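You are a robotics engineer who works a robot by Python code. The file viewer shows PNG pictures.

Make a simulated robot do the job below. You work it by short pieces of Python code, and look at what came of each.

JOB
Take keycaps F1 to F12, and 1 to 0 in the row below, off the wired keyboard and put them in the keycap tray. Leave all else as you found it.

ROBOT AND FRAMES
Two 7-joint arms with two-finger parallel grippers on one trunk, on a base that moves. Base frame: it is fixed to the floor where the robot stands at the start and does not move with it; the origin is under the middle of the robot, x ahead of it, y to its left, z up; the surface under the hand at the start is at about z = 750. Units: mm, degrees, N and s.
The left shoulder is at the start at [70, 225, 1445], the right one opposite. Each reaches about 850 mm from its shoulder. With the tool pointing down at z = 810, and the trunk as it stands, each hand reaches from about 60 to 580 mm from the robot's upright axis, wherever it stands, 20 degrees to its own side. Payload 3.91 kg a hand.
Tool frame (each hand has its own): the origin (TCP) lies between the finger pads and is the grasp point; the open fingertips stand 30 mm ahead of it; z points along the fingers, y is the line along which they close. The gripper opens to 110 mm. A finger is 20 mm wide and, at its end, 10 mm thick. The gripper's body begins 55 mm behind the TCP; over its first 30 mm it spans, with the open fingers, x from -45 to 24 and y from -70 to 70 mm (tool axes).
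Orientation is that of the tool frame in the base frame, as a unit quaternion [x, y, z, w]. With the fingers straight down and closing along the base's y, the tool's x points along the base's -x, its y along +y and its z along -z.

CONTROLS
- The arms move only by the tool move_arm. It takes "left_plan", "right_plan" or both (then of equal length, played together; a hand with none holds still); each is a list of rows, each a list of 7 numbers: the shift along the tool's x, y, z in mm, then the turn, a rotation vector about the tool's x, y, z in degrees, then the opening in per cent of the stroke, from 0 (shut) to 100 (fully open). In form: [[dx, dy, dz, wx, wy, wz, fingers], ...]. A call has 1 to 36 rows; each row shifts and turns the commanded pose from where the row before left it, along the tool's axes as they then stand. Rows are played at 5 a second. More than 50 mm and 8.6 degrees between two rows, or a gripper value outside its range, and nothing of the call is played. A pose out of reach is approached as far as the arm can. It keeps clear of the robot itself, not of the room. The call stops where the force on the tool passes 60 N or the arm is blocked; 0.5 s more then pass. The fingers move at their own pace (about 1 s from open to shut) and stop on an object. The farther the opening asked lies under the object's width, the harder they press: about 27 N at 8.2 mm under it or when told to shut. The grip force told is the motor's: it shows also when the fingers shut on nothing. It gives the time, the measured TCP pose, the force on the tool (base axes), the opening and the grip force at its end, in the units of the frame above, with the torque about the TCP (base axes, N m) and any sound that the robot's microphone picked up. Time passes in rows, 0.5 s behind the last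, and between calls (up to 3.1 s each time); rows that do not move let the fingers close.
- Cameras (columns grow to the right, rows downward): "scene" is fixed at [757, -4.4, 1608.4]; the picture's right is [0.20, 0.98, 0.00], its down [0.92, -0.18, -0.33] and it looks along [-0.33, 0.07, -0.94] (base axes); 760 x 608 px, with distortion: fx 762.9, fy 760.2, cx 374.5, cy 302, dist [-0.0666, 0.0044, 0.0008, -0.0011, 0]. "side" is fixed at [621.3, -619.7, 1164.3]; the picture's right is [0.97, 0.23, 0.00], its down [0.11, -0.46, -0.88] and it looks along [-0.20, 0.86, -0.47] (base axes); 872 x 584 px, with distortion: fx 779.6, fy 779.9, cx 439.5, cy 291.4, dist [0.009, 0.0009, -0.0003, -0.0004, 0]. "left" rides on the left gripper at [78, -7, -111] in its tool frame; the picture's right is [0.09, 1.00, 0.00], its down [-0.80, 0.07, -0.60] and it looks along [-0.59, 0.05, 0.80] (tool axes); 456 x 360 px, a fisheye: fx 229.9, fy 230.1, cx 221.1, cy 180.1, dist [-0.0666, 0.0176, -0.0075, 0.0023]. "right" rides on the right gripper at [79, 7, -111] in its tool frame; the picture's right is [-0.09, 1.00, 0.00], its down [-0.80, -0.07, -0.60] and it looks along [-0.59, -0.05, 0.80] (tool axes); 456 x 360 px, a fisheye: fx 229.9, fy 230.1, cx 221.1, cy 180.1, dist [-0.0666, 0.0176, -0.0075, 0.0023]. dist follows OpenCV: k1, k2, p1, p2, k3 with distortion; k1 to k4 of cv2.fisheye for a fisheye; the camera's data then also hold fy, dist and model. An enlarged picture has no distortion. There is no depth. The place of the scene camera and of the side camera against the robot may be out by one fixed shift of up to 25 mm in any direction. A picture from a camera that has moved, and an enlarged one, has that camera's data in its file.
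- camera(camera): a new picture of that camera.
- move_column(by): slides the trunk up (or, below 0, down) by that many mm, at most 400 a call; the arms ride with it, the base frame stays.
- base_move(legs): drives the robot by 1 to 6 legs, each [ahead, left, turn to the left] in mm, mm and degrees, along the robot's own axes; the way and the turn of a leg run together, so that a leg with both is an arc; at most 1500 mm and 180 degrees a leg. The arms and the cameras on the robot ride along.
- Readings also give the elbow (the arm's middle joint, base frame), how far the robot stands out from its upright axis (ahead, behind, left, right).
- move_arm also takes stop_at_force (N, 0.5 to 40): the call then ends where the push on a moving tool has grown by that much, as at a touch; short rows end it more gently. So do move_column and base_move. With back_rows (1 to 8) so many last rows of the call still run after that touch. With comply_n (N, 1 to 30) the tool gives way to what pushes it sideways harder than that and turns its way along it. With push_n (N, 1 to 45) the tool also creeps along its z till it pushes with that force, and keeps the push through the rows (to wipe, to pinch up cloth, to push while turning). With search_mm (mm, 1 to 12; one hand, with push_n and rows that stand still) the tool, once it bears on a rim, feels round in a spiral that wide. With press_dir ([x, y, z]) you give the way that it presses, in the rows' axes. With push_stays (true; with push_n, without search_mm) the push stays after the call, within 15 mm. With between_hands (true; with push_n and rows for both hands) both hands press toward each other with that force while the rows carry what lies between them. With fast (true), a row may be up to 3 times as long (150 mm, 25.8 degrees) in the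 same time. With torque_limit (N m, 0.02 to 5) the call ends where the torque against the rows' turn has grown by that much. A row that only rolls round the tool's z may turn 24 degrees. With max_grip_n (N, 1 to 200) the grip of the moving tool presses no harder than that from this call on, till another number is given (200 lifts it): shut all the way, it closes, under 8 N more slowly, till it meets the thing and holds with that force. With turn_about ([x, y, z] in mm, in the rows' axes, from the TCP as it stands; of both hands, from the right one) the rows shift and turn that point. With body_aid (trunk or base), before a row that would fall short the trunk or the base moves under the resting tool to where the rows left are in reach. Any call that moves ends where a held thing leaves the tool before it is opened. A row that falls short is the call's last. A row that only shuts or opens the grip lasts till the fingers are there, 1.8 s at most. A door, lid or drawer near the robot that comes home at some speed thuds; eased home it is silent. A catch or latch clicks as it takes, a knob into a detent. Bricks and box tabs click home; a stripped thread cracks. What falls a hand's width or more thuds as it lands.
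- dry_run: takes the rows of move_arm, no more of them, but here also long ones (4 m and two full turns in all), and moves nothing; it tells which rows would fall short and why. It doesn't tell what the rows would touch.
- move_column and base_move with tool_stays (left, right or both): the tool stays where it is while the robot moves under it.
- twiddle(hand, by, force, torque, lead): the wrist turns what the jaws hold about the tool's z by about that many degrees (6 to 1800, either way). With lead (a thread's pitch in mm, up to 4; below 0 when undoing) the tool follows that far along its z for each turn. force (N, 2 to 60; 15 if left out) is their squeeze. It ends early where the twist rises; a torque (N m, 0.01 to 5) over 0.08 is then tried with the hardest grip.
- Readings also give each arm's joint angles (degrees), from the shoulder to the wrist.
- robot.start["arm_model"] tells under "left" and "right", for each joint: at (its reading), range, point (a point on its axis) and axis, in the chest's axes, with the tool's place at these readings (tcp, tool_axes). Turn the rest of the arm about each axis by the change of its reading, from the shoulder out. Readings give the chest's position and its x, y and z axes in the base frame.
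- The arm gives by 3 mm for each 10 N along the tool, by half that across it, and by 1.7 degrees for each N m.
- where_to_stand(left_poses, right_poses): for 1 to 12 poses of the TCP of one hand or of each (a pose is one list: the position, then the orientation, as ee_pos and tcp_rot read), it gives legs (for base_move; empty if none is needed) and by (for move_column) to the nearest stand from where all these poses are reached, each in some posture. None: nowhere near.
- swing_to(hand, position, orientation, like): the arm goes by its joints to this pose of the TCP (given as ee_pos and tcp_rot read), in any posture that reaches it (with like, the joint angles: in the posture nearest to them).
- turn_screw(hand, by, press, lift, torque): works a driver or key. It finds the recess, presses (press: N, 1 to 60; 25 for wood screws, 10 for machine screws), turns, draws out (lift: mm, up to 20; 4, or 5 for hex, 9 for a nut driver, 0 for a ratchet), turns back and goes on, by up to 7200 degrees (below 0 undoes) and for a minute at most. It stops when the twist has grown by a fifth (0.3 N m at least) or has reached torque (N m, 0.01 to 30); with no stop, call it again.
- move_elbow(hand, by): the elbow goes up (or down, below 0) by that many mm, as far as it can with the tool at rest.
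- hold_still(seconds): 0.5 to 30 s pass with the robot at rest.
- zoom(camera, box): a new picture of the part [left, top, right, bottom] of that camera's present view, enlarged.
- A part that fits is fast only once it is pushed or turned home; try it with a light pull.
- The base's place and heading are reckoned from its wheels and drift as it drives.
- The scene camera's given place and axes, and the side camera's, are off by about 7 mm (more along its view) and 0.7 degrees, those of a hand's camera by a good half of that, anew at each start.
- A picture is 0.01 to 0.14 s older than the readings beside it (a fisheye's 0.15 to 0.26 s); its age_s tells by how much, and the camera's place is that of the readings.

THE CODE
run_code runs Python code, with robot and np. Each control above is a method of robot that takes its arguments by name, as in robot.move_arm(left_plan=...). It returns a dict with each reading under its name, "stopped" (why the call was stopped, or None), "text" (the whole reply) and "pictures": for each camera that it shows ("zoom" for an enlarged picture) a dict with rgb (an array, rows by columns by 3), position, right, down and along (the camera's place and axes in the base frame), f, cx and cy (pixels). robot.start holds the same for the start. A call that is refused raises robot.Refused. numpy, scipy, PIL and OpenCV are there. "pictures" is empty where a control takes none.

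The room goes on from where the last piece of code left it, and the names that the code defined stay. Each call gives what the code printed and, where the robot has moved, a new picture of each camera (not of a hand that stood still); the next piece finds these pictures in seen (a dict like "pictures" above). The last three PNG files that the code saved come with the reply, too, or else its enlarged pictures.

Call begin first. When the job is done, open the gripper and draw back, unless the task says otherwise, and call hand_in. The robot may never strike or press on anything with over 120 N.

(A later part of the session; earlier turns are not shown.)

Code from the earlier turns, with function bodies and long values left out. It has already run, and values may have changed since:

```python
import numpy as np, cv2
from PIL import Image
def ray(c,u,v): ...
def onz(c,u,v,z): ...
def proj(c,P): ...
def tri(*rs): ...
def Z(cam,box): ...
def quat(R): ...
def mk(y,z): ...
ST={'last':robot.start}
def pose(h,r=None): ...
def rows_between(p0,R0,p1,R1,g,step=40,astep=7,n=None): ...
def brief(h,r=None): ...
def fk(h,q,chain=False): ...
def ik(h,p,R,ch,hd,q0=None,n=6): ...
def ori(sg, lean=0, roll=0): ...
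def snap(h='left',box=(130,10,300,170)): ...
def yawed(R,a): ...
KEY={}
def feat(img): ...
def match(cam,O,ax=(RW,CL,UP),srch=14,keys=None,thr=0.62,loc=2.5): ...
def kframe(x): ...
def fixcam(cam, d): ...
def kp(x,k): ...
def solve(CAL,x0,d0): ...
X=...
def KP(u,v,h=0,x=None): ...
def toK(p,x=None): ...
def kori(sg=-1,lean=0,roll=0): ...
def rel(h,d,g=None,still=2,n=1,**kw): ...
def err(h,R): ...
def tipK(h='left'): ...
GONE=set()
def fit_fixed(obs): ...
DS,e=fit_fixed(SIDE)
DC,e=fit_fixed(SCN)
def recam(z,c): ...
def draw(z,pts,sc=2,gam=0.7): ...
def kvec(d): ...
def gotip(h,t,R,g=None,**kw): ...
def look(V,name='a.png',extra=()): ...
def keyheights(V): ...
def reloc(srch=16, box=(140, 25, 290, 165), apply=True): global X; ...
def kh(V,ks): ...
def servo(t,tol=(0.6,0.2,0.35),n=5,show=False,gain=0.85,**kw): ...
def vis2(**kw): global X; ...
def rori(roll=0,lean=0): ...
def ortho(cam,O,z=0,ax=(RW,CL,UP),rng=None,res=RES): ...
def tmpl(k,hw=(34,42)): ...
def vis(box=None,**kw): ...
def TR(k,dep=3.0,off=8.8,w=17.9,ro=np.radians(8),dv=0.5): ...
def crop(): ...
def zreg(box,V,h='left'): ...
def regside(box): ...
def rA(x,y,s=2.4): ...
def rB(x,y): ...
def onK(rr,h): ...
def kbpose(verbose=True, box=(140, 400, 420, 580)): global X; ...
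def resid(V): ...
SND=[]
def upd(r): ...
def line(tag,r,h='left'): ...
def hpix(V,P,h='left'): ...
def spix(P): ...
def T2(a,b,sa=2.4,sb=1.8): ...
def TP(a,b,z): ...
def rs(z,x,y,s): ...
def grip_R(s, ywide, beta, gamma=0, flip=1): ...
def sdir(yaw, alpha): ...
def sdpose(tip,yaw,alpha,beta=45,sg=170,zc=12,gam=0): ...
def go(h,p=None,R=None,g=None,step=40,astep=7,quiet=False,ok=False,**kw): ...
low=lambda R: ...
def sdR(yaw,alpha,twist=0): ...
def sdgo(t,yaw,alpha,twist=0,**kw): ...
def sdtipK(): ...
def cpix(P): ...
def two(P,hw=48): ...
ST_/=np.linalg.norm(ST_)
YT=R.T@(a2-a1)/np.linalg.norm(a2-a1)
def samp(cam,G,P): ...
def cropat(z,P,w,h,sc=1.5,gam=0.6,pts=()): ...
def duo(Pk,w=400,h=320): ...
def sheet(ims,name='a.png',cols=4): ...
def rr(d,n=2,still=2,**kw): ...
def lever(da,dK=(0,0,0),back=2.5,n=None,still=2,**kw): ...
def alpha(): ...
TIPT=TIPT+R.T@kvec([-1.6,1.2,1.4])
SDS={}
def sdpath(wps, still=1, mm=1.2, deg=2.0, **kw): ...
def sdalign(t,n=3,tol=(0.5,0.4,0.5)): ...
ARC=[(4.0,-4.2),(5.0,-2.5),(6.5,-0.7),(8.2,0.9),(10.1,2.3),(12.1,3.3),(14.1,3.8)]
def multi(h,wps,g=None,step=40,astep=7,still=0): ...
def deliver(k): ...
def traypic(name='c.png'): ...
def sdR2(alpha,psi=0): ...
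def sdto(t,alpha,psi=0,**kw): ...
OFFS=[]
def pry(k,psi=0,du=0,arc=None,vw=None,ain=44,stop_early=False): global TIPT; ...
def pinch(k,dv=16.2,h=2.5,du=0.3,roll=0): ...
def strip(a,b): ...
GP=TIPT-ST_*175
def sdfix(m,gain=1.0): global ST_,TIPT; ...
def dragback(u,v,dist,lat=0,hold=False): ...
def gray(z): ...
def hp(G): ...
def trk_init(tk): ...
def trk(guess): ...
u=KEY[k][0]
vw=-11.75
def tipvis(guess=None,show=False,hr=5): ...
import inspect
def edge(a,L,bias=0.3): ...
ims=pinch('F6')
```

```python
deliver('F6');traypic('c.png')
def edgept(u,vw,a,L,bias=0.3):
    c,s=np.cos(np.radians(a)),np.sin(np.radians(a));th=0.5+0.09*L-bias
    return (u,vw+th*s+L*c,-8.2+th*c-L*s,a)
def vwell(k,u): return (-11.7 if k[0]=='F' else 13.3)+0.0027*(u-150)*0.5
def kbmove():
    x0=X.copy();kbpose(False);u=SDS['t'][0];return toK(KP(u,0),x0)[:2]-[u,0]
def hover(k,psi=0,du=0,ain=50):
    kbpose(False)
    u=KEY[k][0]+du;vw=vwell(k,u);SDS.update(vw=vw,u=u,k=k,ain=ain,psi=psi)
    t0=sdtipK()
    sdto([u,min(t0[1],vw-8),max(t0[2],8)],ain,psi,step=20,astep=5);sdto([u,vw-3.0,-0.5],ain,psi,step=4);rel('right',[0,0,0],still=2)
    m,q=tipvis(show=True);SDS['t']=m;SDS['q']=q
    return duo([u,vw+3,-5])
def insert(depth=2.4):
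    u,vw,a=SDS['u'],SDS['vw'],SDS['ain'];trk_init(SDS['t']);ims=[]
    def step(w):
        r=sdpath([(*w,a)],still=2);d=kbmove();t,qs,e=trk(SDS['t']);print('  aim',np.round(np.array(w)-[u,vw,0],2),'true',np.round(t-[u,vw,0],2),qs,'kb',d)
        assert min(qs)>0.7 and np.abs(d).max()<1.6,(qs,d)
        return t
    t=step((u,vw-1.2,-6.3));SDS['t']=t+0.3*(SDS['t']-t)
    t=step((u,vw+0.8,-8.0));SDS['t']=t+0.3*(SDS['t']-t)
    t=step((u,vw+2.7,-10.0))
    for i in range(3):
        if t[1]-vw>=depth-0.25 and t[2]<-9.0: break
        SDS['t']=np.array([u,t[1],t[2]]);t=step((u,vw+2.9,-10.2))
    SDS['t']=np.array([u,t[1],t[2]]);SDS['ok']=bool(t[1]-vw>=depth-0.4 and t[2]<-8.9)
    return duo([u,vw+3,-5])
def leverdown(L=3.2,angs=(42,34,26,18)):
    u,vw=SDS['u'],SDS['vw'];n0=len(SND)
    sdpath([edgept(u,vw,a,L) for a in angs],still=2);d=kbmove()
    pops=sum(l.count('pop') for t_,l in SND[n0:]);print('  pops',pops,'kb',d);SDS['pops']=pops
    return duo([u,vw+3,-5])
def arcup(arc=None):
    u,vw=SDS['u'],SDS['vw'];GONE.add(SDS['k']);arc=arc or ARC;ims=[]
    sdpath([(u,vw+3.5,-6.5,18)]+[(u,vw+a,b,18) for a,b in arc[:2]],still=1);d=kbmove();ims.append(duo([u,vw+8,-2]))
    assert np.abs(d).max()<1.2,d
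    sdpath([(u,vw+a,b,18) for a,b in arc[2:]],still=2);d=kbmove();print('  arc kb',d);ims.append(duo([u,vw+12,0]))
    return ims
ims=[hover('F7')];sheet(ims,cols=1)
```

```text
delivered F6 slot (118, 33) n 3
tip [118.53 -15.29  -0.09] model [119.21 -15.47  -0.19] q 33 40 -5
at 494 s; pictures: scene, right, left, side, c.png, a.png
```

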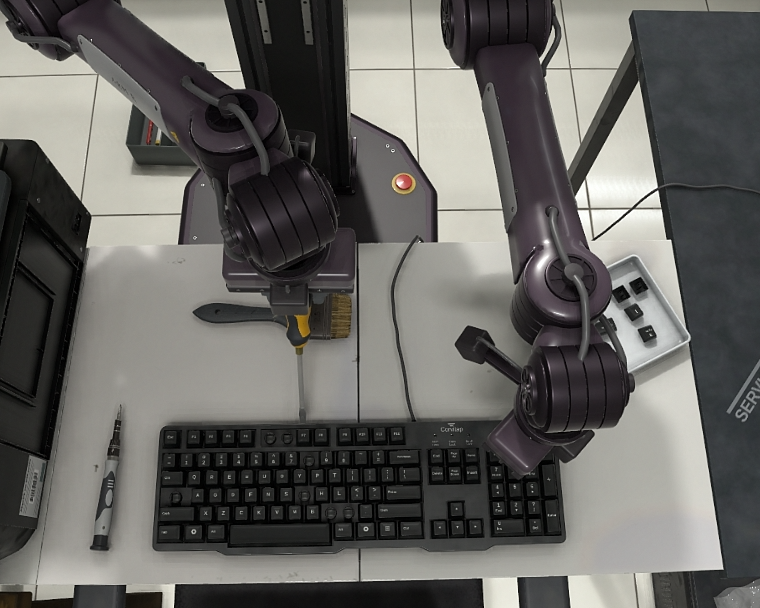

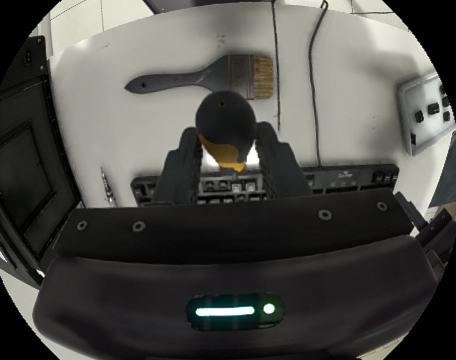

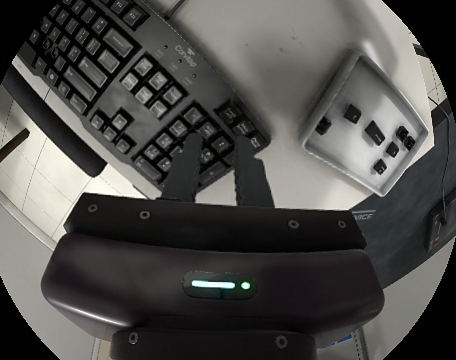

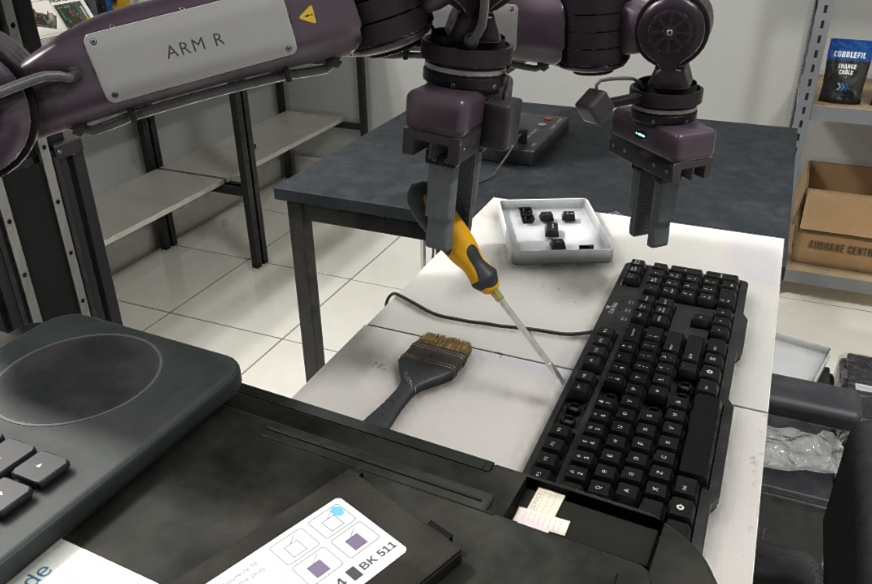

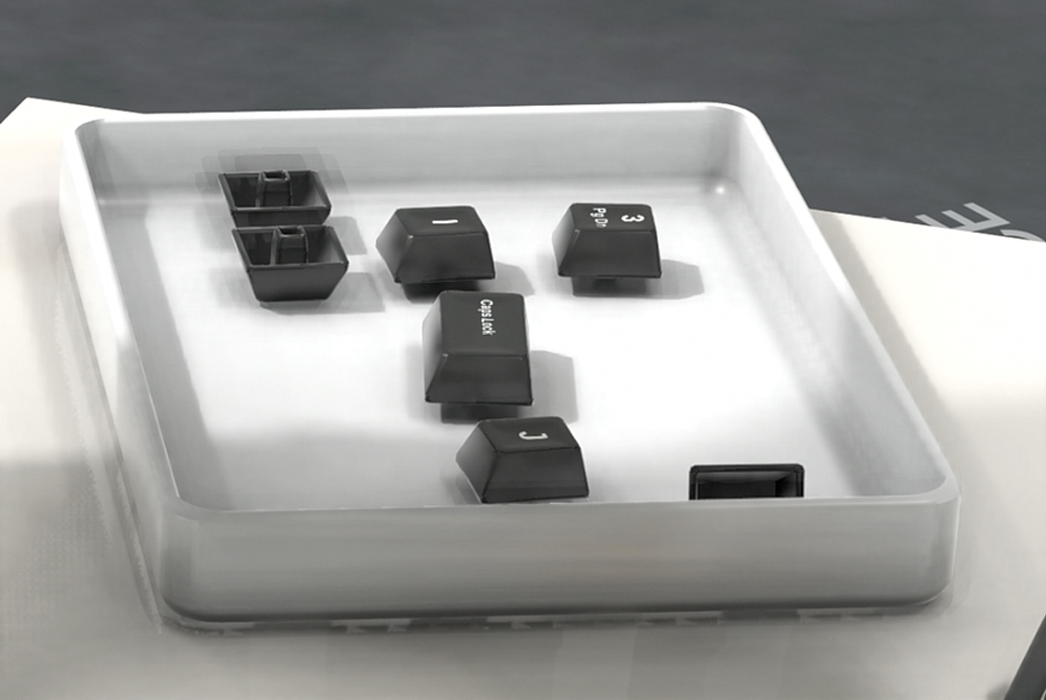

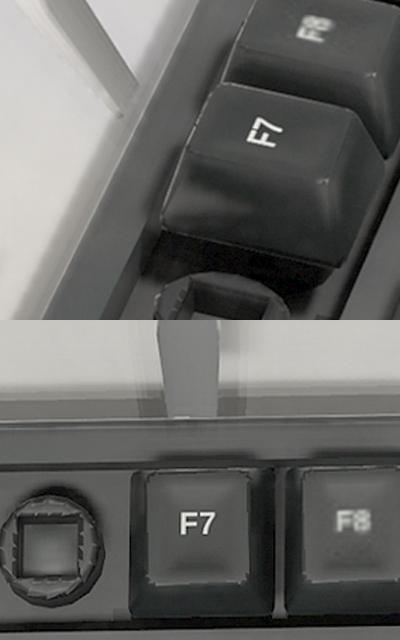

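```python
u,vw=SDS['u'],SDS['vw']
sdpath([(u,vw-2.0,-2.5,50)],still=2);m,q=tipvis(show=True);SDS['t']=m
ims=[insert()]
if SDS['ok']:
    ims.append(leverdown())
    if SDS['pops']: ims+=arcup()
sheet(ims,cols=4)
```

```text
tip [124.84 -16.    -4.2 ] model [121.21 -13.16  -1.99] q 27 38 -5
  aim [ 0.  -1.2 -6.3] true [-0.48 -1.27 -6.45] [0.98, 0.87] kb [0. 0.]
  aim [ 0.   0.8 -8. ] true [-0.69 -0.61 -7.74] [0.96, 0.91] kb [-0.  0.]
  aim [  0.    2.7 -10. ] true [ -0.44  -0.07 -10.9 ] [0.95, 0.9] kb [-0. -0.]
  aim [  0.    2.9 -10.2] true [ -0.46  -0.03 -10.89] [0.95, 0.89] kb [0. 0.]
  aim [  0.    2.9 -10.2] true [ -0.49   0.04 -10.92] [0.95, 0.89] kb [0. 0.]
  aim [  0.    2.9 -10.2] true [ -0.5    0.09 -10.94] [0.95, 0.88] kb [-0. -0.]
at 503 s; pictures: scene, right, side, a.png
```

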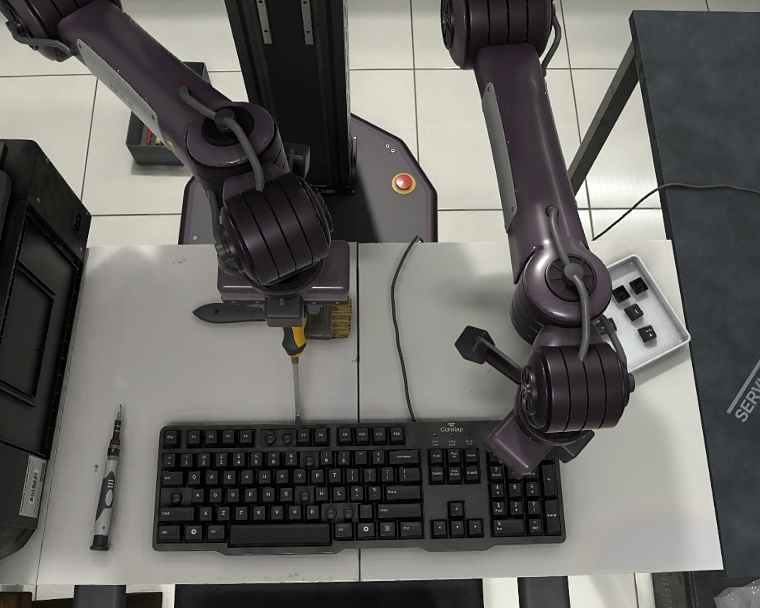

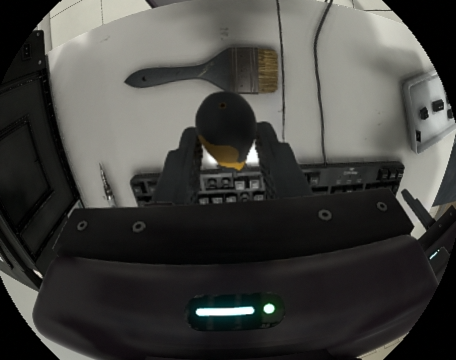

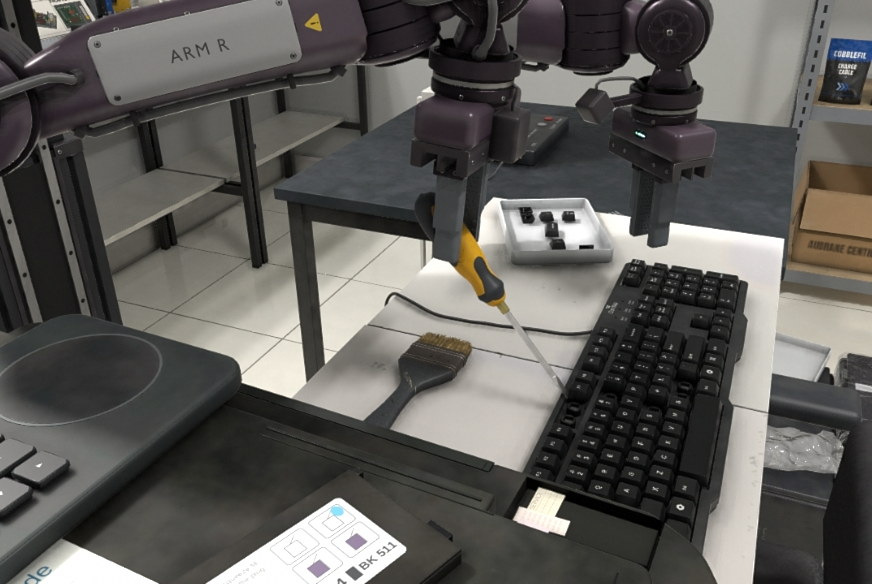

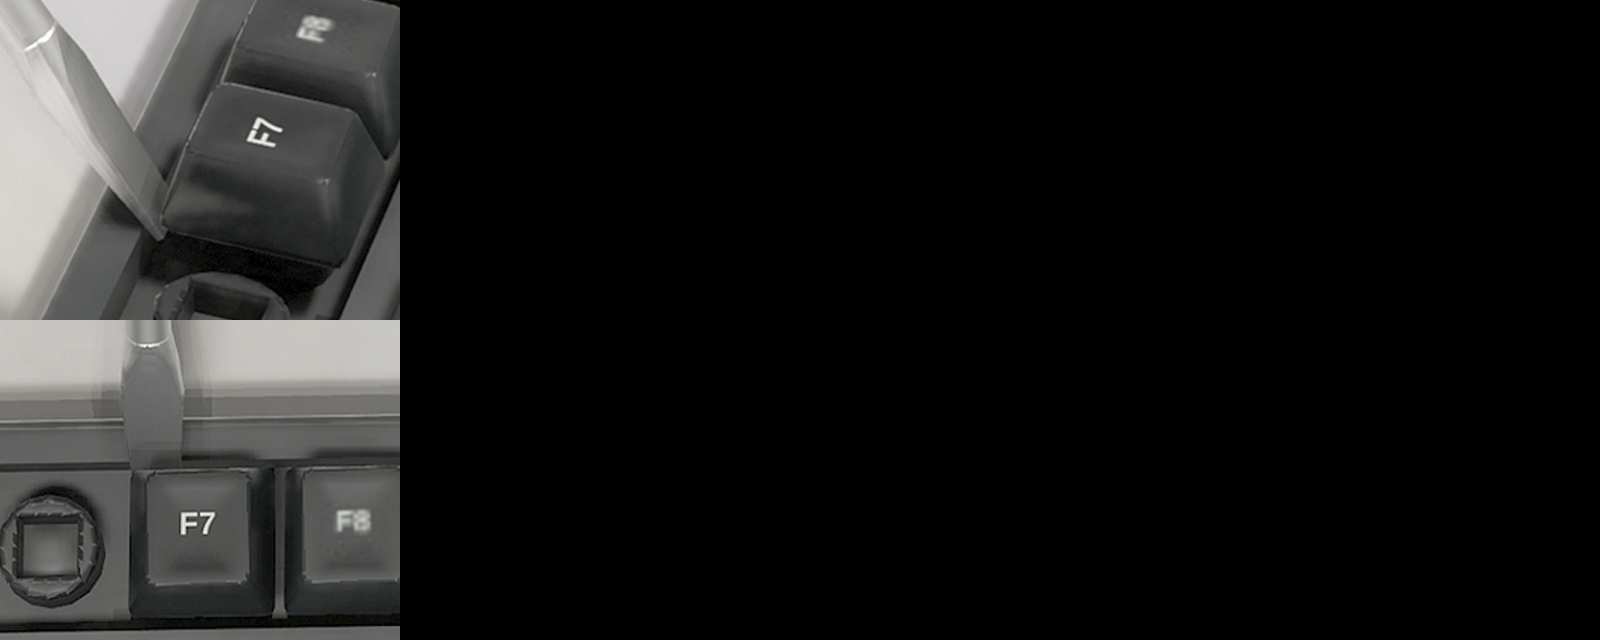

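```python
print(sdtipK(),ST['last']['right_mean force'],ST['last']['right_gripper_width'])
r=rr([0,-3.5,4],n=4,still=1);r=rr([0,-4,5],n=3,still=3);print(sdtipK(),r['right_mean force']);kbpose()
p,R=pose('right');Pm=p+R@TIPT
zs=fixcam(Z('side',[395,180,605,420]),DS);zc=fixcam(Z('scene',[230,300,370,450]),DC)
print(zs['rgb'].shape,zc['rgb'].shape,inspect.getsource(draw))
pts=[Pm,p+R@GP,Pm-R@ST_*100]
Image.fromarray(draw(zs,pts,1.8,0.7)).save('a.png');Image.fromarray(draw(zc,pts,1.6,0.7)).save('b.png')
print(proj(zs,pts),proj(zc,pts))
```

```text
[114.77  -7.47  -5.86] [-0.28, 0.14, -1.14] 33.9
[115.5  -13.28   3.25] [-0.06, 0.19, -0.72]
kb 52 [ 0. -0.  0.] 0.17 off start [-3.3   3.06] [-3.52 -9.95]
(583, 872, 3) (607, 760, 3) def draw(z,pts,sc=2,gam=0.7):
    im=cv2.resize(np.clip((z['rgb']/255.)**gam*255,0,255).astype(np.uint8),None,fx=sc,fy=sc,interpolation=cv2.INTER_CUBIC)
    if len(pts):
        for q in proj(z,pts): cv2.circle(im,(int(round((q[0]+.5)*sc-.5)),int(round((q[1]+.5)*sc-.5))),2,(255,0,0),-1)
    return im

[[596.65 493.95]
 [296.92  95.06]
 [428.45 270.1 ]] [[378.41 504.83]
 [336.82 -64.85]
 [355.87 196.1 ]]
at 505 s; pictures: scene, right, side, a.png, b.png
```

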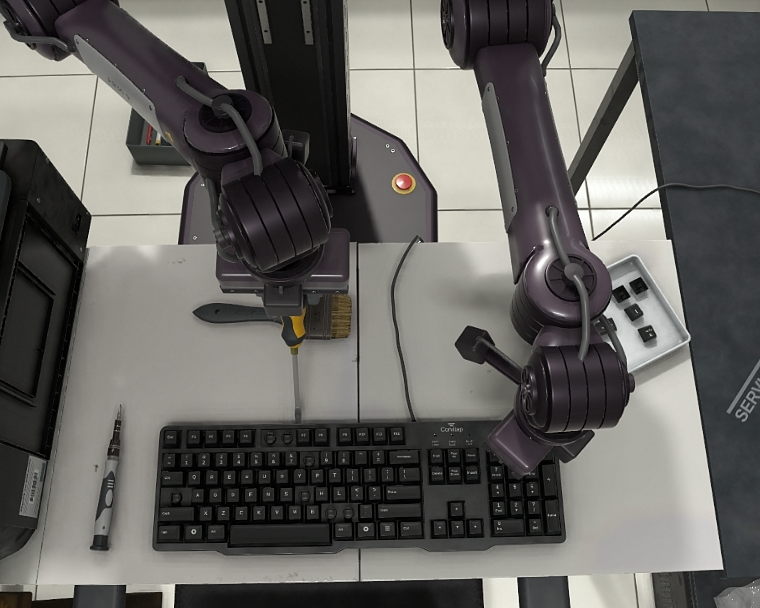

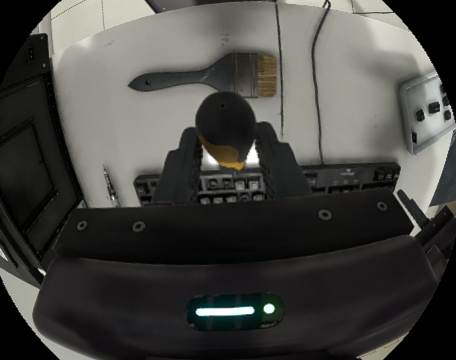

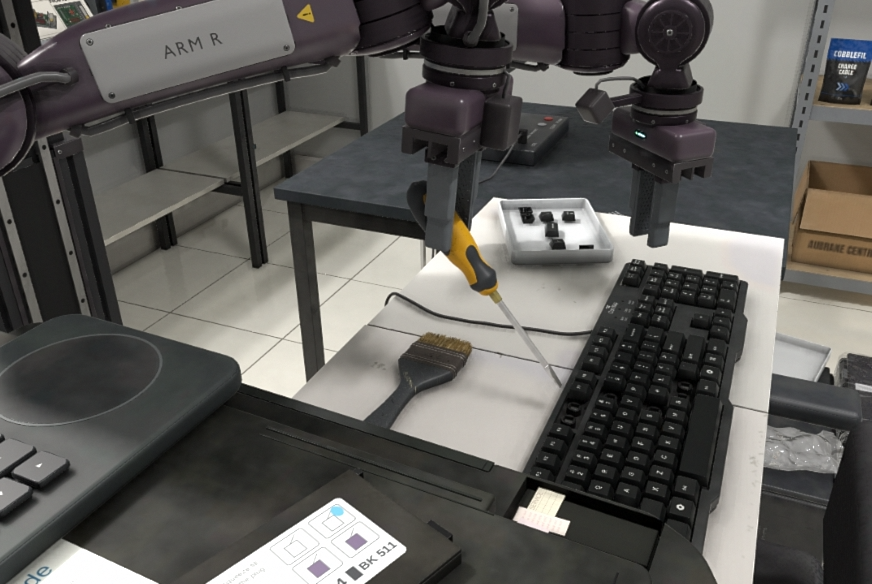

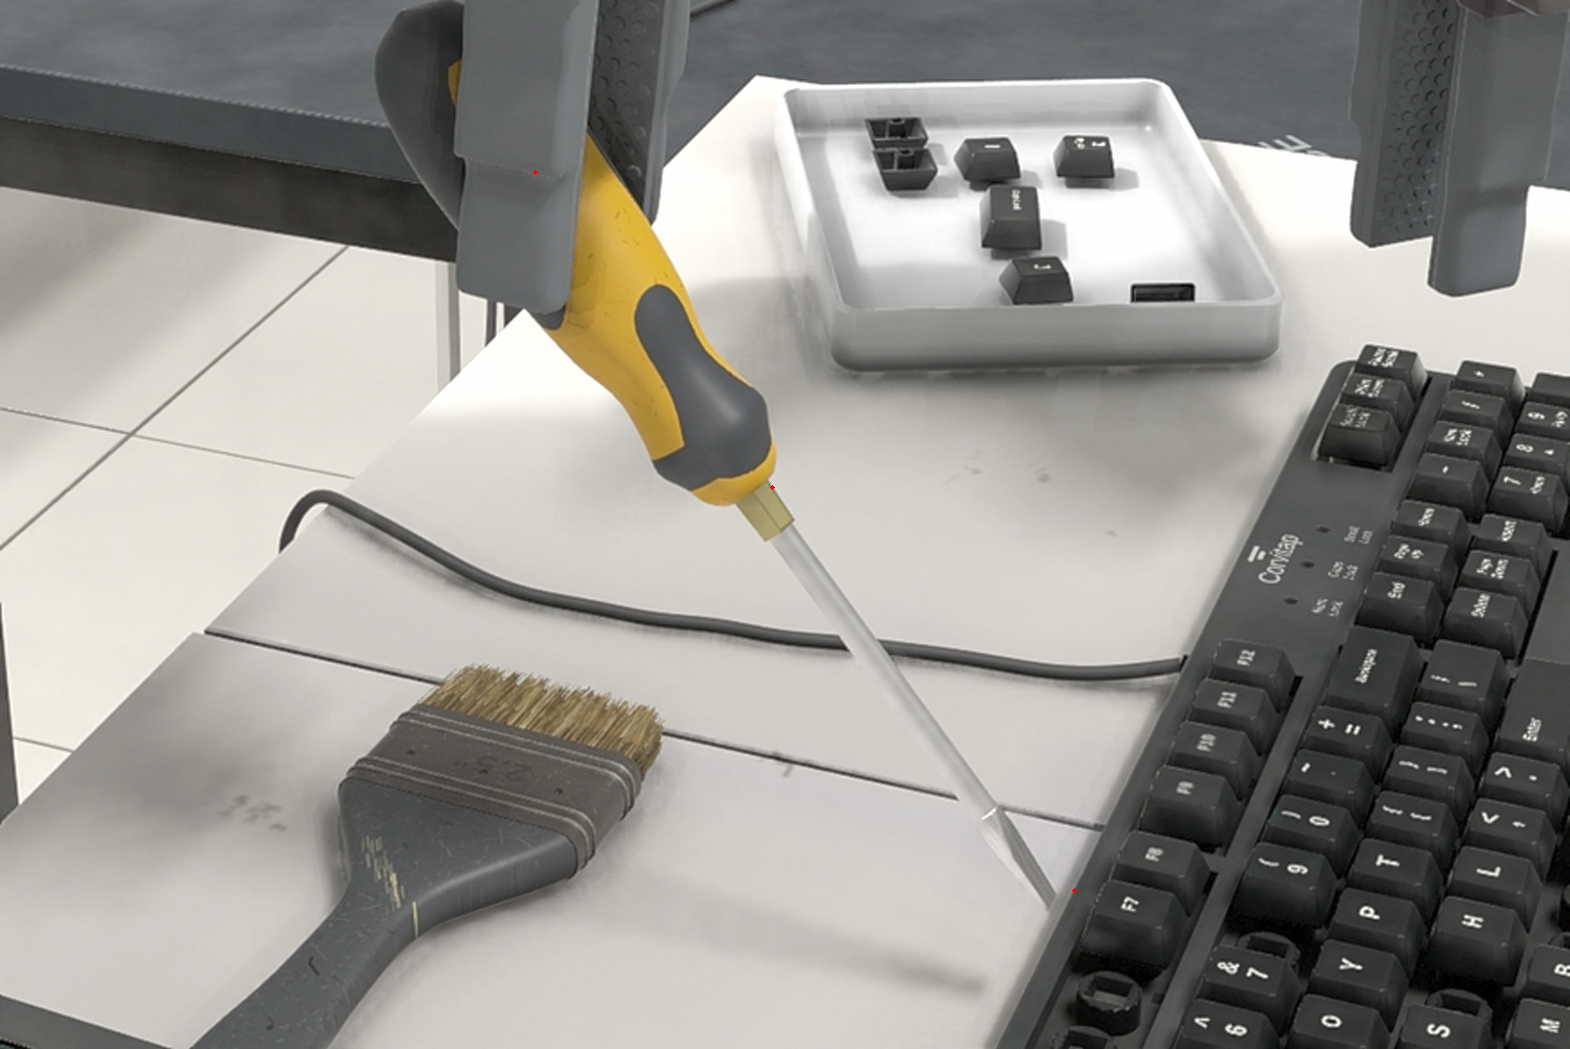

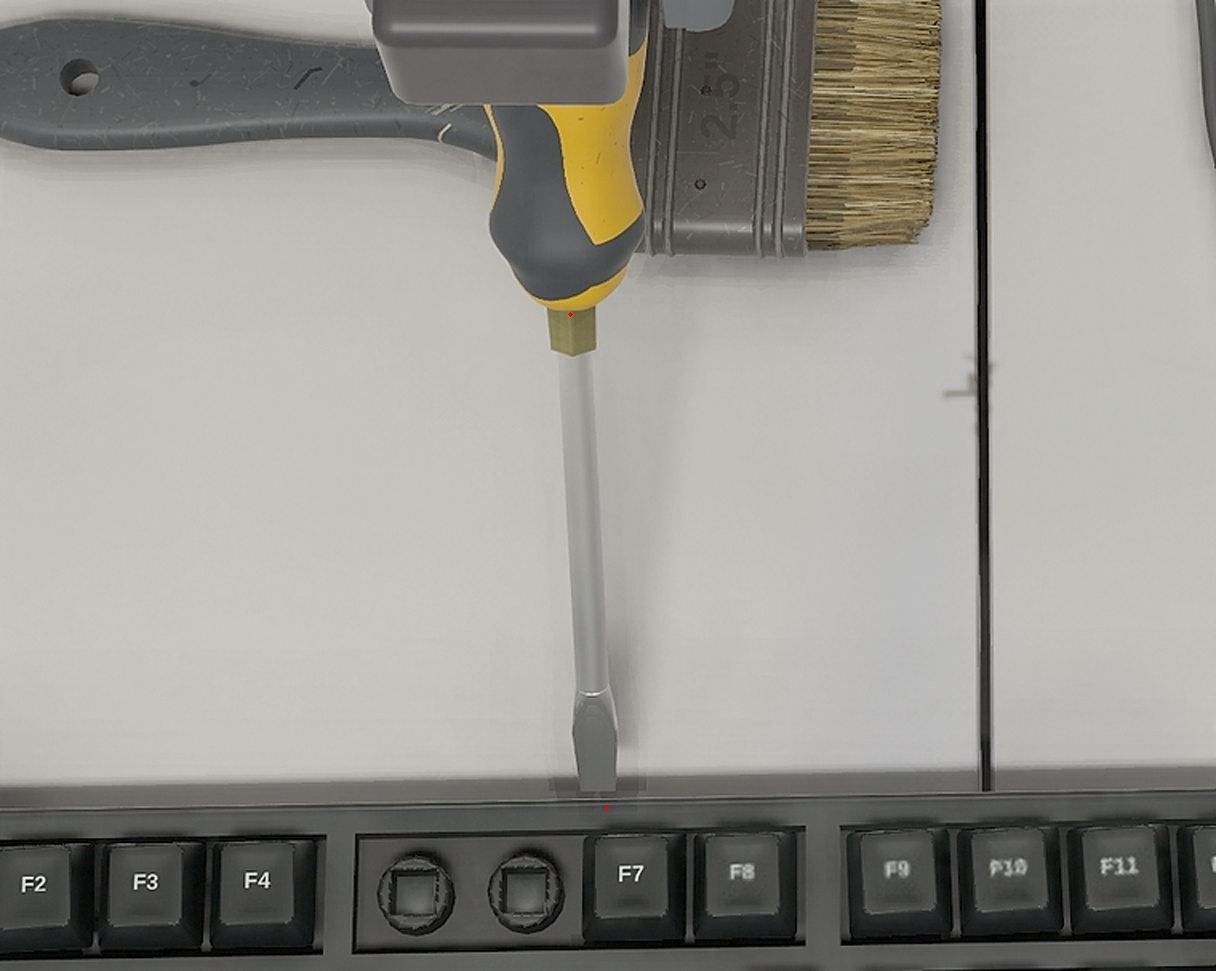

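```python
Pt,e=tri(ray(zs,1049/1.8,908/1.8),ray(zc,597/1.6,792/1.6));print(toK(Pt),e)
sdfix(toK(Pt));print(TIPT,ST_,alpha())
sdto([u,vw-2.0,-2.5],50,step=3);rel('right',[0,0,0],still=2)
m,q=tipvis(show=True)
def outline(t):
    p,R=pose('right');s=R@ST_;y=R@YT;y=y-s*(y@s);y/=np.linalg.norm(y);n=np.cross(s,y)
    if n[2]<0:n=-n
    P=KP(*t);return [P-L*s+sg*(2.95+0.058*L)*y+0.09*L*n for L in (0,4,8,12) for sg in (-1,1)]+[P-21*s]
def showtip(t,name='a.png'):
    za,zb=two(KP(*t)-pose('right')[1]@ST_*8);pts=outline(t)
    Image.fromarray(np.hstack([cropat(zb,KP(*t)-pose('right')[1]@ST_*8,700,700,2.5,0.7,pts),cropat(za,KP(*t)-pose('right')[1]@ST_*8,700,700,2.5,0.7,pts)])).save(name)
showtip(m)
```

```text
[113.52 -17.11  -1.11] [0.34, 0.34]
[-114.96    2.99  144.55] [-0.68  0.02  0.73] 51.646853860880306
tip [114.9  -14.57   3.92] model [118.44 -13.8   -2.81] q 22 38 -5
at 507 s; pictures: scene, right, side, a.png
```

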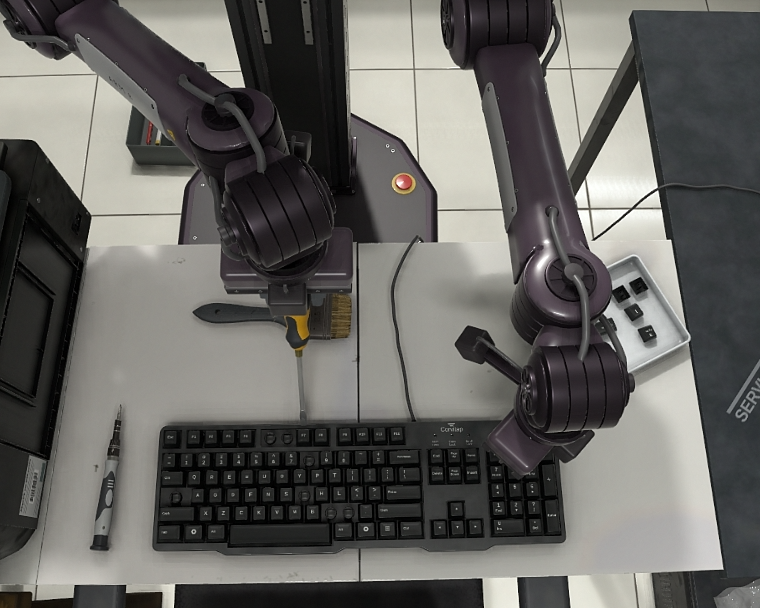

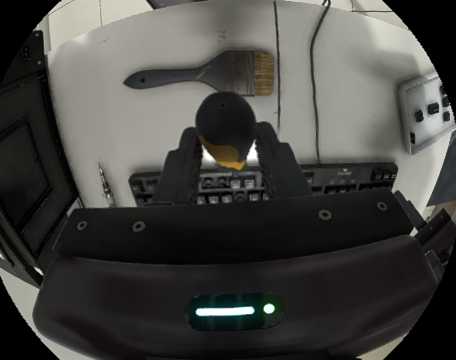

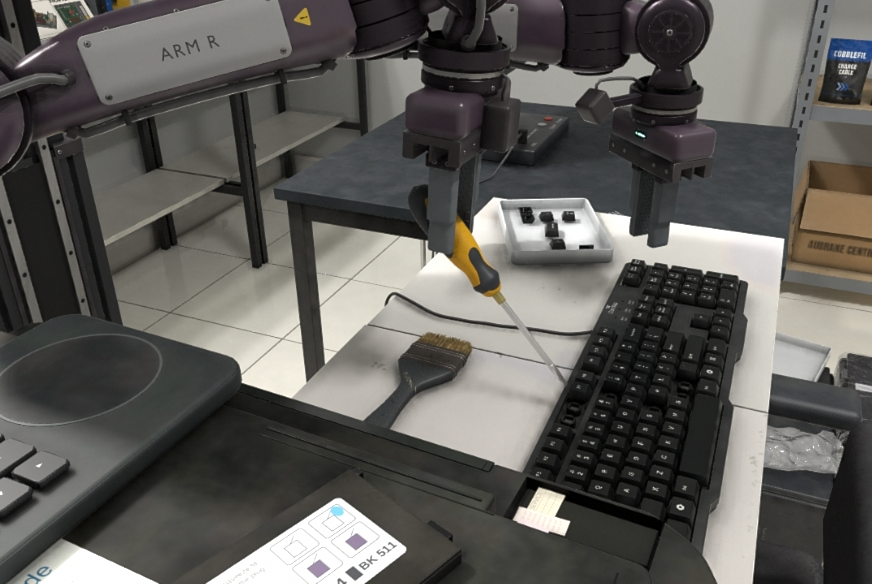

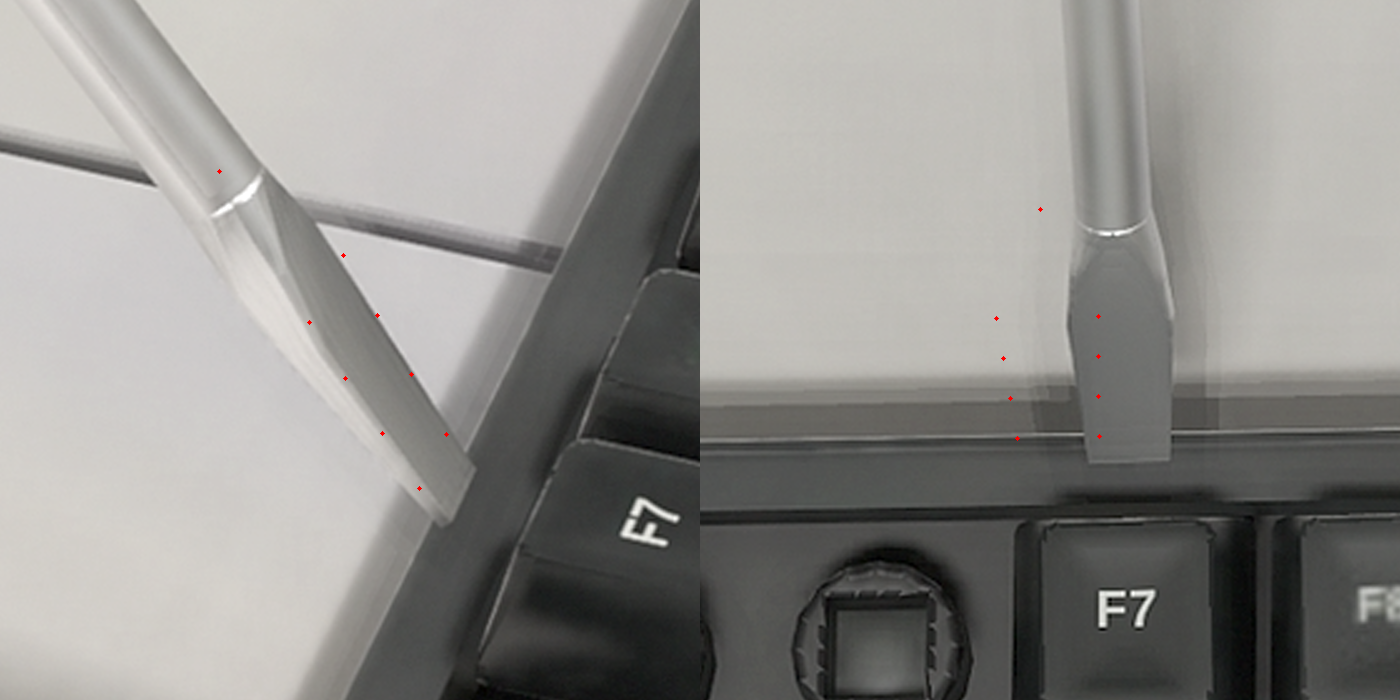

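```python
Pc=KP(*m)-pose('right')[1]@ST_*8;za,zb=two(Pc)
def uncrop(z,P,x,y,sc=2.5,w=700):
    c=proj(z,P)[0];return ((x-w//2+int(c[0]*sc)+.5)/sc-.5,(y-w//2+int(c[1]*sc)+.5)/sc-.5)
Pt,e=tri(ray(zb,*uncrop(zb,Pc,464.5,492)),ray(za,*uncrop(za,Pc,429.5,461.5)));print(toK(Pt),e,sdtipK())
def bframe():
    p,R=pose('right');s=R@ST_;y=R@YT;y=y-s*(y@s);y/=np.linalg.norm(y);n=np.cross(s,y)
    if n[2]<0:n=-n
    return s,y,n
PX=0.125
def rect(z,C,s,ha,hb):
    d=C-np.array(z['position']);d/=np.linalg.norm(d);b=np.cross(d,s);b/=np.linalg.norm(b)
    a_=np.arange(-ha,ha+1e-6,PX);b_=np.arange(-hb,hb+1e-6,PX);A,B=np.meshgrid(a_,b_,indexing='ij')
    P=C+A[...,None]*s+B[...,None]*b;uv=proj(z,P.reshape(-1,3)).reshape(*A.shape,2).astype(np.float32)
    G=cv2.remap(gray(z).astype(np.float32),uv[...,0],uv[...,1],cv2.INTER_LINEAR,borderMode=cv2.BORDER_REPLICATE)
    return G,b
def bp(G): return cv2.GaussianBlur(G,(0,0),1.2)-cv2.GaussianBlur(G,(0,0),6)
TPL={}
def tpl_make(name,Ptip):
    s,y,n=bframe();C=Ptip-s*17;T=[]
    for z in two(Ptip-s*14):
        G,b=rect(z,C,s,12,8);H=bp(G);ca,cb=G.shape[0]//2,G.shape[1]//2;ha,hb=int(7.5/PX),int(3.6/PX)
        T.append(H[ca-ha:ca+ha+1,cb-hb:cb+hb+1].copy())
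    TPL[name]=T
def tpl_find(name,guess=None,sr=5,ret=False):
    s,y,n=bframe();p,R=pose('right');P0=p+R@TIPT if guess is None else KP(*guess);C=P0-s*17;rays=[];qs=[];Hs=[]
    for z,T in zip(two(P0-s*14),TPL[name]):
        G,b=rect(z,C,s,7.5+sr+2,3.6+sr+2);H=bp(G)[16:-16,16:-16];M=cv2.matchTemplate(H,T,cv2.TM_CCOEFF_NORMED)
        iy,ix=np.unravel_index(np.argmax(M[1:-1,1:-1]),(M.shape[0]-2,M.shape[1]-2));iy+=1;ix+=1
        dx=0.5*(M[iy,ix-1]-M[iy,ix+1])/(M[iy,ix-1]-2*M[iy,ix]+M[iy,ix+1]-1e-9);dy=0.5*(M[iy-1,ix]-M[iy+1,ix])/(M[iy-1,ix]-2*M[iy,ix]+M[iy+1,ix]-1e-9)
        a_=(iy+dy+16+(T.shape[0]-1)/2)*PX-(7.5+sr+2);b_=(ix+dx+16+(T.shape[1]-1)/2)*PX-(3.6+sr+2)
        Q=C+a_*s+b_*b;rays.append(ray(z,*proj(z,Q)[0]));qs.append(round(float(M[iy,ix]),2));Hs.append(G)
    Cn,e=tri(*rays);ST['Hs']=Hs
    return toK(Cn+s*17),qs,e[0]
tpl_make(50,Pt);print(tpl_find(50),tpl_find(50,toK(Pt)+[2,-2,1.5]))
showtip(toK(Pt));Image.fromarray(cv2.resize(np.clip(np.hstack(TPL[50])*4+128,0,255).astype(np.uint8),None,fx=4,fy=4)).save('b.png')
```

```text
[119.59 -13.58  -0.98] [0.01, 0.01] [118.44 -13.8   -2.81]
(array([119.54, -13.55,  -0.98]), [0.98, 0.99], 0.02) (array([119.55, -13.55,  -0.96]), [0.99, 0.98], 0.03)
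at 507 s; pictures: a.png, b.png
```

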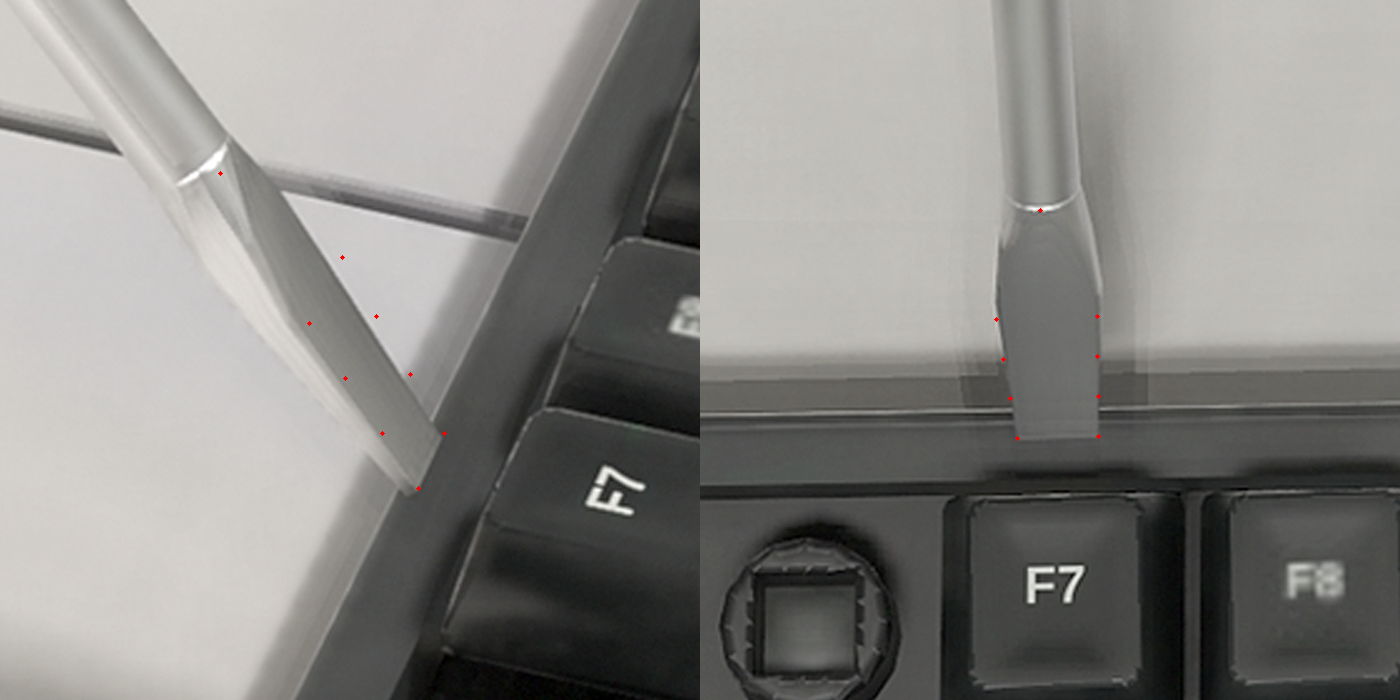

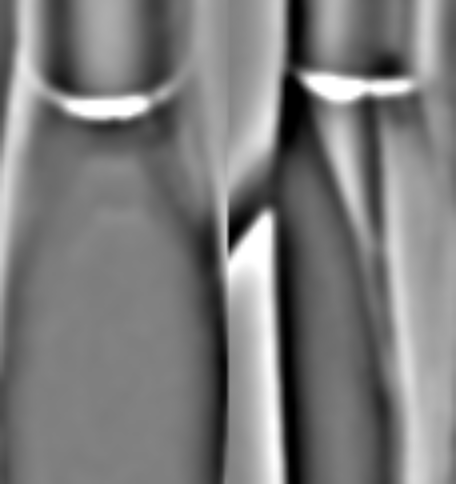

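```python
TPL[50][1][:,:9]=0
sdfix(toK(Pt),0.6)
def meas(name=50,guess=None):
    t,qs,e=tpl_find(name,guess);assert min(qs)>0.55 and e<0.6,(t,qs,e);SDS['qs']=qs;return t
def hover(k,psi=0,du=0,ain=50,h=-2.0):
    kbpose(False)
    u=KEY[k][0]+du;vw=vwell(k,u);SDS.update(vw=vw,u=u,k=k,ain=ain,psi=psi)
    t0=sdtipK()
    sdto([u,min(t0[1],vw-8),max(t0[2],8)],ain,psi,step=20,astep=5);sdto([u,vw-3.2,h],ain,psi,step=4);rel('right',[0,0,0],still=2)
    m=meas(ain);print(k,'hover',np.round(m-[u,vw,0],2),'off model',np.round(m-sdtipK(),2),SDS['qs']);assert np.linalg.norm(m-sdtipK())<4.5
    SDS['t']=m;OFFS.append(m-sdtipK())
    return duo([u,vw+3,-5])
def insert(depth=2.3):
    u,vw,a=SDS['u'],SDS['vw'],SDS['ain']
    def step(w):
        w=np.array([u,vw+w[0],w[1]]);r=sdpath([(*w,a)],still=2);d=kbmove();t=meas(a,w)
        print('  aim',np.round(w-[u,vw,0],2),'true',np.round(t-[u,vw,0],2),SDS['qs'],'kb',d)
        assert np.abs(d).max()<1.6 and np.linalg.norm(t-w)<3.2,(d,t-w)
        return t,w
    t,w=step((-1.3,-5.8));SDS['t']=t+0.3*(w-t)
    t,w=step((0.7,-7.7));SDS['t']=t+0.3*(w-t)
    t,w=step((2.6,-9.7));ok=lambda t:t[1]-vw>=depth-0.25 and t[2]<-8.7
    for i in range(2):
        if ok(t) or np.linalg.norm((w-t)[1:])>2.2: break
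        SDS['t']=np.array([u,t[1],t[2]]);t,w=step((2.8,-9.9))
    SDS['t']=np.array([u,t[1],t[2]]);SDS['ok']=bool(t[1]-vw>=depth-0.45 and t[2]<-8.6)
    return duo([u,vw+3,-5])
def edgept(u,vw,a,L,bias=0.0):
    c,s=np.cos(np.radians(a)),np.sin(np.radians(a));th=0.5+0.09*L-bias
    return (u,vw+th*s+L*c-0.3,-8.2+th*c-L*s+0.15,a)
SDS['t']=meas(50)
ims=[insert()]
if SDS['ok']:
    ims.append(leverdown())
    if SDS['pops']: ims+=arcup()
sheet(ims,cols=4)
```

```text
aim [ 0.  -1.3 -5.8] true [ 0.04 -1.13 -5.93] [0.97, 0.88] kb [ 0. -0.]
  aim [ 0.   0.7 -7.7] true [-0.25  1.12 -7.7 ] [0.9, 0.9] kb [-0.  0.]
  aim [ 0.   2.6 -9.7] true [-0.35  2.05 -8.55] [0.86, 0.87] kb [-0. -0.]
  aim [ 0.   2.8 -9.9] true [-0.42  3.16 -9.5 ] [0.84, 0.84] kb [0. 0.]
   >> 514.8 heard: pop
  pops 1 kb [0.   0.05]
  arc kb [ 0. -0.]
at 519 s; pictures: scene, right, side, a.png
```

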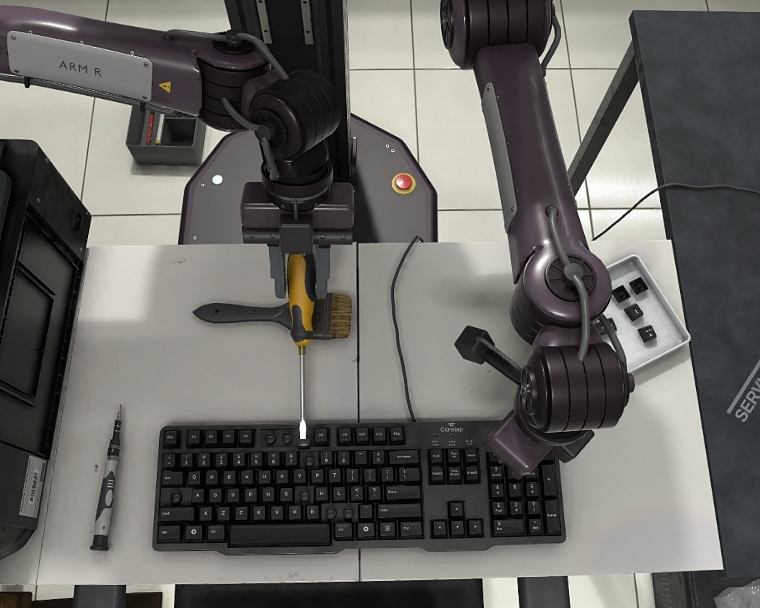

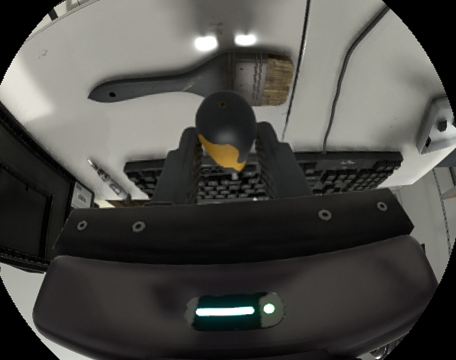

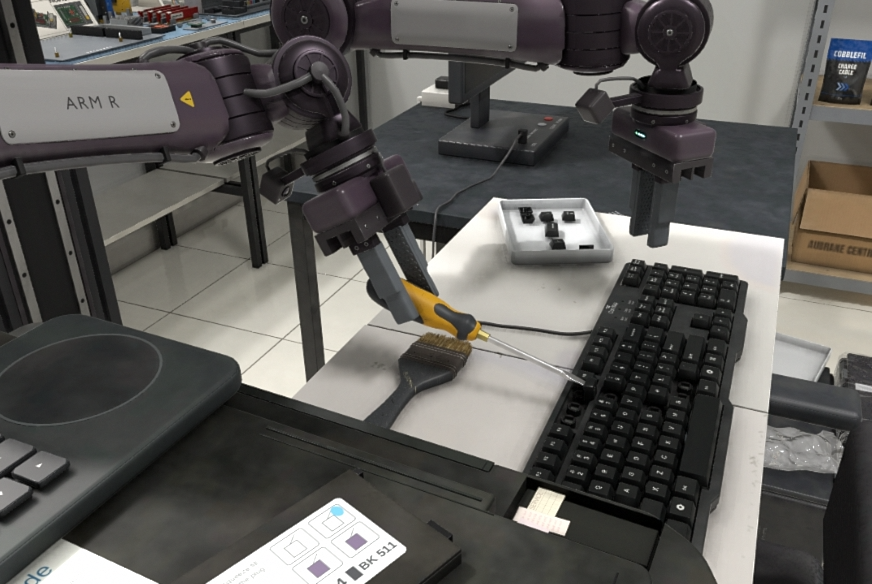

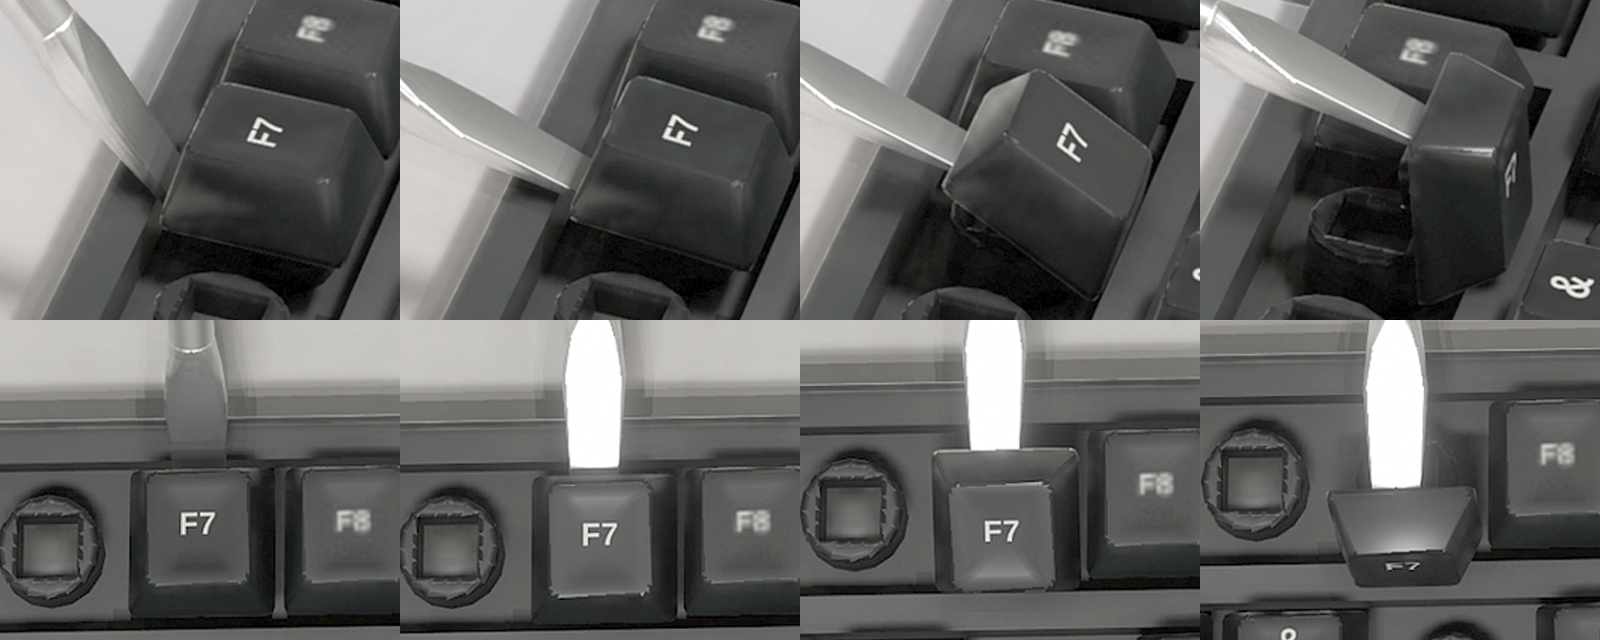

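```python
def stand(k,psi=0,du=0,arc=None,loose=False):
    hover(k,psi,du);ims=[insert()]
    if SDS['ok']:
        ims.append(leverdown())
        if SDS['pops'] or loose: ims+=arcup(arc)
    sheet(ims,cols=4);return len(ims)==4
ims=pinch('F7');sheet(ims,'b.png',cols=3);deliver('F7')
print(stand('F8'))
```

```text
F7 tip [120.12   4.47   2.76] w 17.6 3.5
delivered F7 slot (98, 33) n 4
  !! ["right hand out of reach, approached as far as the arm can: row 3 (row 3: the arm would meet the robot's body; short by 3.0 mm and 0.0 degrees)"] [15.0, -6.8, -49.4, 90.0, 24.0, -109.4, 24.3]
Traceback (most recent call last):
  File "code90", line 2, in stand
    hover(k,psi,du);ims=[insert()]
    ~~~~~^^^^^^^^^^
  File "code89", line 9, in hover
    sdto([u,min(t0[1],vw-8),max(t0[2],8)],ain,psi,step=20,astep=5);sdto([u,vw-3.2,h],ain,psi,step=4);rel('right',[0,0,0],still=2)
                                                                   ~~~~^^^^^^^^^^^^^^^^^^^^^^^^^^^^^
  File "code70", line 9, in sdto
    R=sdR2(alpha,psi);r=go('right',KP(*t)-R@TIPT,R,quiet=True,**kw);SDS['t']=np.array(t,float);SDS['a']=alpha;return r
                        ~~^^^^^^^^^^^^^^^^^^^^^^^^^^^^^^^^^^^^^^^^^
  File "code49", line 7, in go
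    if not ok: raise RuntimeError('short')
               ^^^^^^^^^^^^^^^^^^^^^^^^^^^
RuntimeError: short
at 544 s; pictures: scene, right, side, b.png
```

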